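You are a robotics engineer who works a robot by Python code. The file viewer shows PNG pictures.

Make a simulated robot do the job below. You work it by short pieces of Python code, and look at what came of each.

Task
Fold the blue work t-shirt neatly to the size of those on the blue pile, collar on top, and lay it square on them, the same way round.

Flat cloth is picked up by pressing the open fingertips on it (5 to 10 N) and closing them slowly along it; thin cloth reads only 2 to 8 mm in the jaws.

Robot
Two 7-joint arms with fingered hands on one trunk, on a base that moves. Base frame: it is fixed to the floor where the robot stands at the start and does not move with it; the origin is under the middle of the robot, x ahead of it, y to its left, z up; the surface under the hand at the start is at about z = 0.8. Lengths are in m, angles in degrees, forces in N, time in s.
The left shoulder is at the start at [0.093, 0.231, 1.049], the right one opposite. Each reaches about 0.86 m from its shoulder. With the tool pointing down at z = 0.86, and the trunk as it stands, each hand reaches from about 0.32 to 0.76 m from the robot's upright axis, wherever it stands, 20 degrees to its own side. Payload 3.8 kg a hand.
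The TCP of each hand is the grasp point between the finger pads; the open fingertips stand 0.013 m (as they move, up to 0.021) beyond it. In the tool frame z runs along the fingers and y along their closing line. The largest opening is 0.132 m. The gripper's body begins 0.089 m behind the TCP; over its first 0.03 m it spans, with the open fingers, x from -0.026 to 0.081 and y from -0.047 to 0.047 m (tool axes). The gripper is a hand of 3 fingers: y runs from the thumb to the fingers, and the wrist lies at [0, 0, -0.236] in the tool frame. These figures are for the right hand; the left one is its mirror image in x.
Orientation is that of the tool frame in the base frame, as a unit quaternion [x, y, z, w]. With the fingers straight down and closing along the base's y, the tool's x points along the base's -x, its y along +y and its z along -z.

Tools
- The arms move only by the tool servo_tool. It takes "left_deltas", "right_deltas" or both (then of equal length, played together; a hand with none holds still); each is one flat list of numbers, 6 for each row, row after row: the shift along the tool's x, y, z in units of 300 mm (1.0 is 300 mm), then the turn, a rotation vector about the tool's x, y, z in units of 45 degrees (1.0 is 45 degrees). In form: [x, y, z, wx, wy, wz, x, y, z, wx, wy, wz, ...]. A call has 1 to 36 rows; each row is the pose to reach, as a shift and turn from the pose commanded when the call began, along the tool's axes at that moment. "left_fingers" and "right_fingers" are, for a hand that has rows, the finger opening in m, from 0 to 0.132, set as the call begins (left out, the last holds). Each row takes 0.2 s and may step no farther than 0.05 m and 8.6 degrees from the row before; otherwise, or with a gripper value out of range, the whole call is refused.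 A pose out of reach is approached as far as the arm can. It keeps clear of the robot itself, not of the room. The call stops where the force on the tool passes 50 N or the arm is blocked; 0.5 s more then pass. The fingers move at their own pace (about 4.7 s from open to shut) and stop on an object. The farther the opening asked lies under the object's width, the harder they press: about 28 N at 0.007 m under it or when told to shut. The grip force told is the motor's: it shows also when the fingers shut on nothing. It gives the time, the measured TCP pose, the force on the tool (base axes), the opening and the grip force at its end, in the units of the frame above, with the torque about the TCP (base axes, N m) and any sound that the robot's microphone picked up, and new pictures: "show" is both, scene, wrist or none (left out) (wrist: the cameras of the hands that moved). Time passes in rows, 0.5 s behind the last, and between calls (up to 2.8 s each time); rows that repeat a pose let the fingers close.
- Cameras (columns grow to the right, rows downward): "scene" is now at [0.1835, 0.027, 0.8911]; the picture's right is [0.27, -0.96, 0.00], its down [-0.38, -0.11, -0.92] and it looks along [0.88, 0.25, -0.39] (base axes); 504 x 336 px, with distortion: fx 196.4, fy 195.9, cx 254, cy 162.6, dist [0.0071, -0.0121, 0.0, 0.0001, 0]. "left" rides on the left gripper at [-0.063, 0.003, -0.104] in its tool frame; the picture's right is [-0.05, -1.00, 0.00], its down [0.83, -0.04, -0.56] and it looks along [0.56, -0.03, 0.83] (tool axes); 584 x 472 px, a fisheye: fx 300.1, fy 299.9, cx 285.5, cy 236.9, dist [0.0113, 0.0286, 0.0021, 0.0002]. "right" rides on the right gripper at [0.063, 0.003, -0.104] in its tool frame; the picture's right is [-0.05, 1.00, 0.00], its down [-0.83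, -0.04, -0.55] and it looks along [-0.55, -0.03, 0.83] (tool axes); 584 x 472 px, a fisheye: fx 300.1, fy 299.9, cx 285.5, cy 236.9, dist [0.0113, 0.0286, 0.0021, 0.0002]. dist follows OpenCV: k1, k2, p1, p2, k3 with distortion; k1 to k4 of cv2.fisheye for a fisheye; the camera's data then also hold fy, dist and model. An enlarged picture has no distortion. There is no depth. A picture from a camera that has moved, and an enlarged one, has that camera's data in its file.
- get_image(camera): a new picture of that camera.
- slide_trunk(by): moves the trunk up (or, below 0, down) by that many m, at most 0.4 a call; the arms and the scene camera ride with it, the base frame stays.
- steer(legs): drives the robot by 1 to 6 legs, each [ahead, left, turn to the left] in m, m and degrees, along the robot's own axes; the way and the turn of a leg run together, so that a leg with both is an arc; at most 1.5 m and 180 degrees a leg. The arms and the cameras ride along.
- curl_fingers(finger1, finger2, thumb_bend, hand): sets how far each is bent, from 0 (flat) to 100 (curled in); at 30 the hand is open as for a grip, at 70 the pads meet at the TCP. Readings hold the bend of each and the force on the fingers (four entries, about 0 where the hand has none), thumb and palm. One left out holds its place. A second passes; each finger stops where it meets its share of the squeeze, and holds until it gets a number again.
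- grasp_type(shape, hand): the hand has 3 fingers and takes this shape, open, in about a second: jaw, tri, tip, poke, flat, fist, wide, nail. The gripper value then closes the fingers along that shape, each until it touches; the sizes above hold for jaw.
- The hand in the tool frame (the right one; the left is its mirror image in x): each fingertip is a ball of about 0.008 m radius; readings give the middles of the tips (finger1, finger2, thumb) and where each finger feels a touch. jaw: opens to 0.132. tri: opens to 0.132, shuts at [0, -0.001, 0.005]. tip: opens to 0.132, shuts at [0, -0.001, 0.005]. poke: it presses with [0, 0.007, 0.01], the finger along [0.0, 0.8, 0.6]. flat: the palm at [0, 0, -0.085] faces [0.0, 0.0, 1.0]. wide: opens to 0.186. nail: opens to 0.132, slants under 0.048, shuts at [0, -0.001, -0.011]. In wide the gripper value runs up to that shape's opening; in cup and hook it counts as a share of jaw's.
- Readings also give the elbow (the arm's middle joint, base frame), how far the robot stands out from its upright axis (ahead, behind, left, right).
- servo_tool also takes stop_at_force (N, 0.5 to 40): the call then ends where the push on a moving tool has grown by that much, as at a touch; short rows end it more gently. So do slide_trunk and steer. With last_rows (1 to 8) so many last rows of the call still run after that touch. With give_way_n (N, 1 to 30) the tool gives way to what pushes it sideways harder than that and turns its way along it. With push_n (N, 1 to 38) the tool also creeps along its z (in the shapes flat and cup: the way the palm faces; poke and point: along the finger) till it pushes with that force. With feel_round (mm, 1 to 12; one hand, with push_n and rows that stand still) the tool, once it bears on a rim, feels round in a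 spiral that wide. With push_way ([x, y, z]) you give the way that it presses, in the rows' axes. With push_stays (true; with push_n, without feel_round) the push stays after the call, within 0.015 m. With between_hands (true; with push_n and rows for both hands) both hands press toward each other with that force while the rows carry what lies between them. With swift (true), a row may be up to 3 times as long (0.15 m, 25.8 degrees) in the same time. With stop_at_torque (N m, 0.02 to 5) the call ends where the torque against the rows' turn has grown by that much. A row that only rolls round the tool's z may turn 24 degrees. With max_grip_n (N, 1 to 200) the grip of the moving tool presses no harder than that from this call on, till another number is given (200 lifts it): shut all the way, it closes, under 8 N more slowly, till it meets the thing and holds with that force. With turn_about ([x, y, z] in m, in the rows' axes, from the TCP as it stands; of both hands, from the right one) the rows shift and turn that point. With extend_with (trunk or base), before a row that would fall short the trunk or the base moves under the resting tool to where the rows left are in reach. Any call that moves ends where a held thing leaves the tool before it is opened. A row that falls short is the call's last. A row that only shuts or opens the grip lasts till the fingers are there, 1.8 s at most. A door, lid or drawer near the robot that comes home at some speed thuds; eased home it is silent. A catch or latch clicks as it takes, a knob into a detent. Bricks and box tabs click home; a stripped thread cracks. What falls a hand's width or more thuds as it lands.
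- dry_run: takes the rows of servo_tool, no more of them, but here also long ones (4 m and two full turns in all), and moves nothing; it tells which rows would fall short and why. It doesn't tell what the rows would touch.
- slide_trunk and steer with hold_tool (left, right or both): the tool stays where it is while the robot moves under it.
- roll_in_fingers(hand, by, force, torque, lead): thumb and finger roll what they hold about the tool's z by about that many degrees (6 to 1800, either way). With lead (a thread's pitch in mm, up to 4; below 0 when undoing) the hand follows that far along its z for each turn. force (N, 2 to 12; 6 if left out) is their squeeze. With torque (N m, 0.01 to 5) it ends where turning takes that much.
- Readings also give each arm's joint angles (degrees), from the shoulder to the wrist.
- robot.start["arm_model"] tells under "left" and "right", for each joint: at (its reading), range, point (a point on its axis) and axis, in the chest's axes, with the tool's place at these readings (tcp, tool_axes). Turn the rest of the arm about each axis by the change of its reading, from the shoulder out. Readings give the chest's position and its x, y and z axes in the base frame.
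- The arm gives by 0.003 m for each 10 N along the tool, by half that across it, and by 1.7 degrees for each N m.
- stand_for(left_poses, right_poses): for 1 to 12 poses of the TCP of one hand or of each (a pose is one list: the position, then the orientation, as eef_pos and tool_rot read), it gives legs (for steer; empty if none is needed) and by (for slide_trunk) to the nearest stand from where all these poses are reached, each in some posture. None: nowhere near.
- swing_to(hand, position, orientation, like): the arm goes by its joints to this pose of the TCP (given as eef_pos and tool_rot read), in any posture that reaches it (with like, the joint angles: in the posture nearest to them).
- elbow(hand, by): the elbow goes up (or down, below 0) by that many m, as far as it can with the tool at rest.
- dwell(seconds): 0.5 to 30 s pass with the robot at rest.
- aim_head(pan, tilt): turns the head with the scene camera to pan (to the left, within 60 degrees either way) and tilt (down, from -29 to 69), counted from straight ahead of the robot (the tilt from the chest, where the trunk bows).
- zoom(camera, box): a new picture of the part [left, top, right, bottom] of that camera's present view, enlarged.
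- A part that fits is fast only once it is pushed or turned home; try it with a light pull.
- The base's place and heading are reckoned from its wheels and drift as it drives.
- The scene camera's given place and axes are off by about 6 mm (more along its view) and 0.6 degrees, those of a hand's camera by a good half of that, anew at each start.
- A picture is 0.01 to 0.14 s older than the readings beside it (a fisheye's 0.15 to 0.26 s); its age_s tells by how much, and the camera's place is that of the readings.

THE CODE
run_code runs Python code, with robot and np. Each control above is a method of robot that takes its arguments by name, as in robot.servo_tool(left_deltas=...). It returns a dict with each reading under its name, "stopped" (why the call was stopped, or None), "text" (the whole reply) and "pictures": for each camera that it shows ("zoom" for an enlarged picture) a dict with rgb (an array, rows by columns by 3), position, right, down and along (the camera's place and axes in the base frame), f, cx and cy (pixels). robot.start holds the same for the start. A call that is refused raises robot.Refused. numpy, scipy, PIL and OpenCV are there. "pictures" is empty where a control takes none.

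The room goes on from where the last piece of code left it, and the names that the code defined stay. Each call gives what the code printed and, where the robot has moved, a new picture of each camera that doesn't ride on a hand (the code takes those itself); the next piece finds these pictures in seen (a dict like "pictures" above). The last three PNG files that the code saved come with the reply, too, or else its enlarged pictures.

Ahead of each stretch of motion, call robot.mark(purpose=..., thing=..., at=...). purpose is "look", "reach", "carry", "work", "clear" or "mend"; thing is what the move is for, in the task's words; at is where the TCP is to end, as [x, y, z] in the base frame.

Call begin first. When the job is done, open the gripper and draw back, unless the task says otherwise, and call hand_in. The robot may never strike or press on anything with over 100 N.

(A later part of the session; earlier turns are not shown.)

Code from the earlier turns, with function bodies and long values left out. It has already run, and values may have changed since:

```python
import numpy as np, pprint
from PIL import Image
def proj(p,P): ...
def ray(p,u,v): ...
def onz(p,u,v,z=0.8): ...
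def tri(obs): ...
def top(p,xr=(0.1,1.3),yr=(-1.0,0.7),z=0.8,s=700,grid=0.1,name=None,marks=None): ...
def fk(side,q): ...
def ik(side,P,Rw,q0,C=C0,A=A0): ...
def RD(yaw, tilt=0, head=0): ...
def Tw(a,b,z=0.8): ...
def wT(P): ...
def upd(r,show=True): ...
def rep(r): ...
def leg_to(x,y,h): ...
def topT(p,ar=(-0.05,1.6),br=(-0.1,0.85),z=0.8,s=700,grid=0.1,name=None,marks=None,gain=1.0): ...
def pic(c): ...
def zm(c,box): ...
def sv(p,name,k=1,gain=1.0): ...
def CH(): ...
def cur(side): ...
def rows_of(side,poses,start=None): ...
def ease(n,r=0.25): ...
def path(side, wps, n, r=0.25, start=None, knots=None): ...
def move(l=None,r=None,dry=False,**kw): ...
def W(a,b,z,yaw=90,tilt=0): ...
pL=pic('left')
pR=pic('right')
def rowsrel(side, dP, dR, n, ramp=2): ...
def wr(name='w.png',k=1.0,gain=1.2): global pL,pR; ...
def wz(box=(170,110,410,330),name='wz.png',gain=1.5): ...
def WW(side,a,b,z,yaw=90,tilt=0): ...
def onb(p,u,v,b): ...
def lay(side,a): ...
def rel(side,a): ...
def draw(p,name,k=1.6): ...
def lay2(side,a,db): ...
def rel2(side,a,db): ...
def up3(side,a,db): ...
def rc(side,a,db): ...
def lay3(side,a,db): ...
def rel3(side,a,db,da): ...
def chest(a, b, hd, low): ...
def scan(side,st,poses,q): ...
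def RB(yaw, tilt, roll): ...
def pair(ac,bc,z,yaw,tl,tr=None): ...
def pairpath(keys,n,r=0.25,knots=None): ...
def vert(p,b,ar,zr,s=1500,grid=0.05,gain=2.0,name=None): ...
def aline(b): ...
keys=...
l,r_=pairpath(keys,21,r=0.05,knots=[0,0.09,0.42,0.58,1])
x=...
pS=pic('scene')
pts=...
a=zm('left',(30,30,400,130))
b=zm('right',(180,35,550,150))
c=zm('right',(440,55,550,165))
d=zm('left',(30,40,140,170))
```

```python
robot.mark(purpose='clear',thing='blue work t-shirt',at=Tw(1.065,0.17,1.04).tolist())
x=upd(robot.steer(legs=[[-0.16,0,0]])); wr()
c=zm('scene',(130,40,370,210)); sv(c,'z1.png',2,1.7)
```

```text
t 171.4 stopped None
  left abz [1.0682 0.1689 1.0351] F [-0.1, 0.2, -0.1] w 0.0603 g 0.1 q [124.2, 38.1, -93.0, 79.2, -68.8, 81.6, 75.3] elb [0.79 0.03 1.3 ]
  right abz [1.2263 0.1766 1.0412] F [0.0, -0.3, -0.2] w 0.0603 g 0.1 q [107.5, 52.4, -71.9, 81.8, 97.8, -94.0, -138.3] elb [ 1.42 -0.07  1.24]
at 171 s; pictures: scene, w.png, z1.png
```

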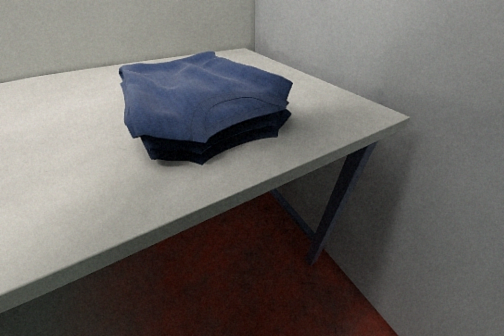

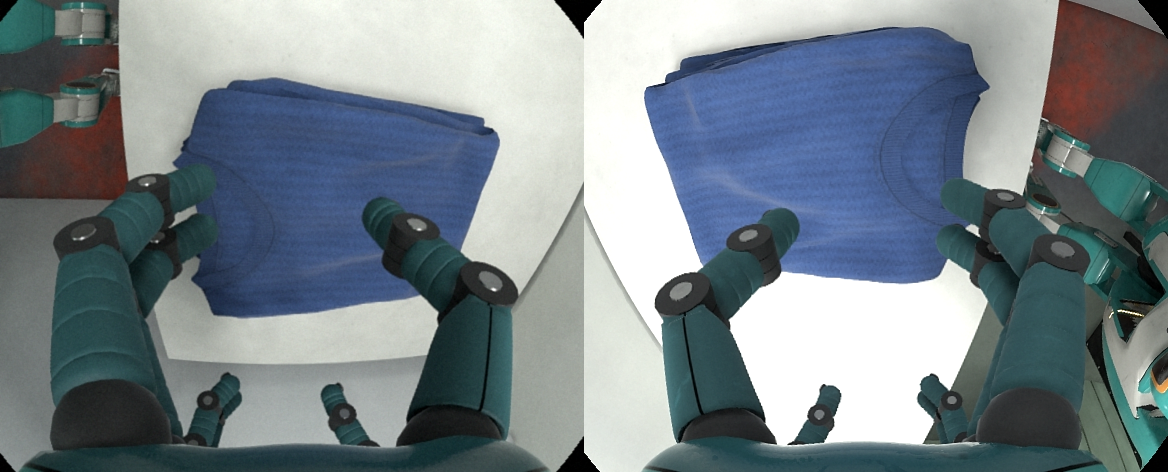

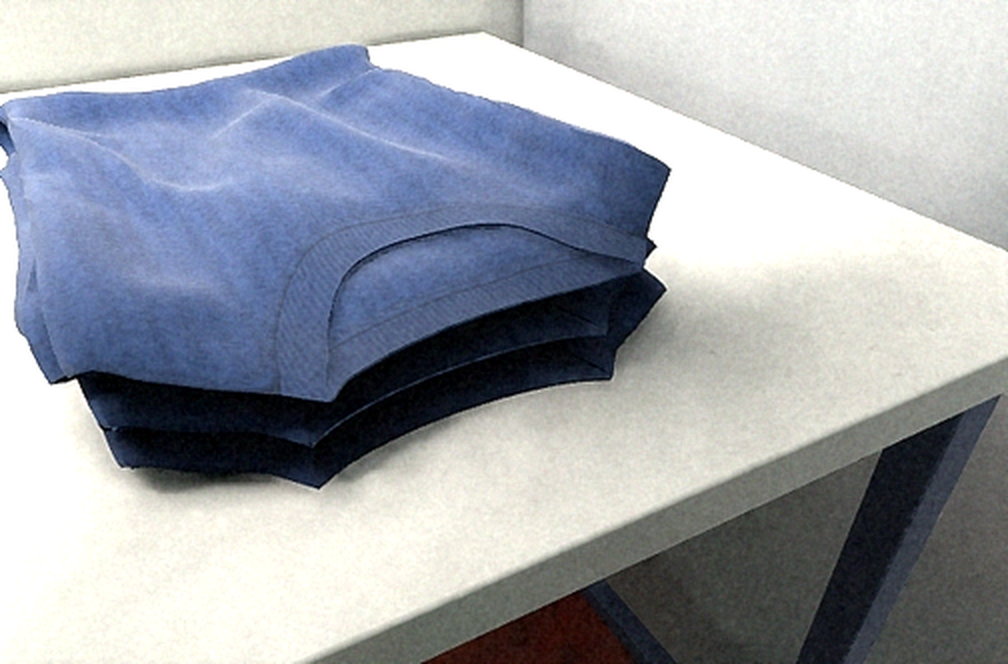

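Request:
hand_in()

```text
Handed in.
```

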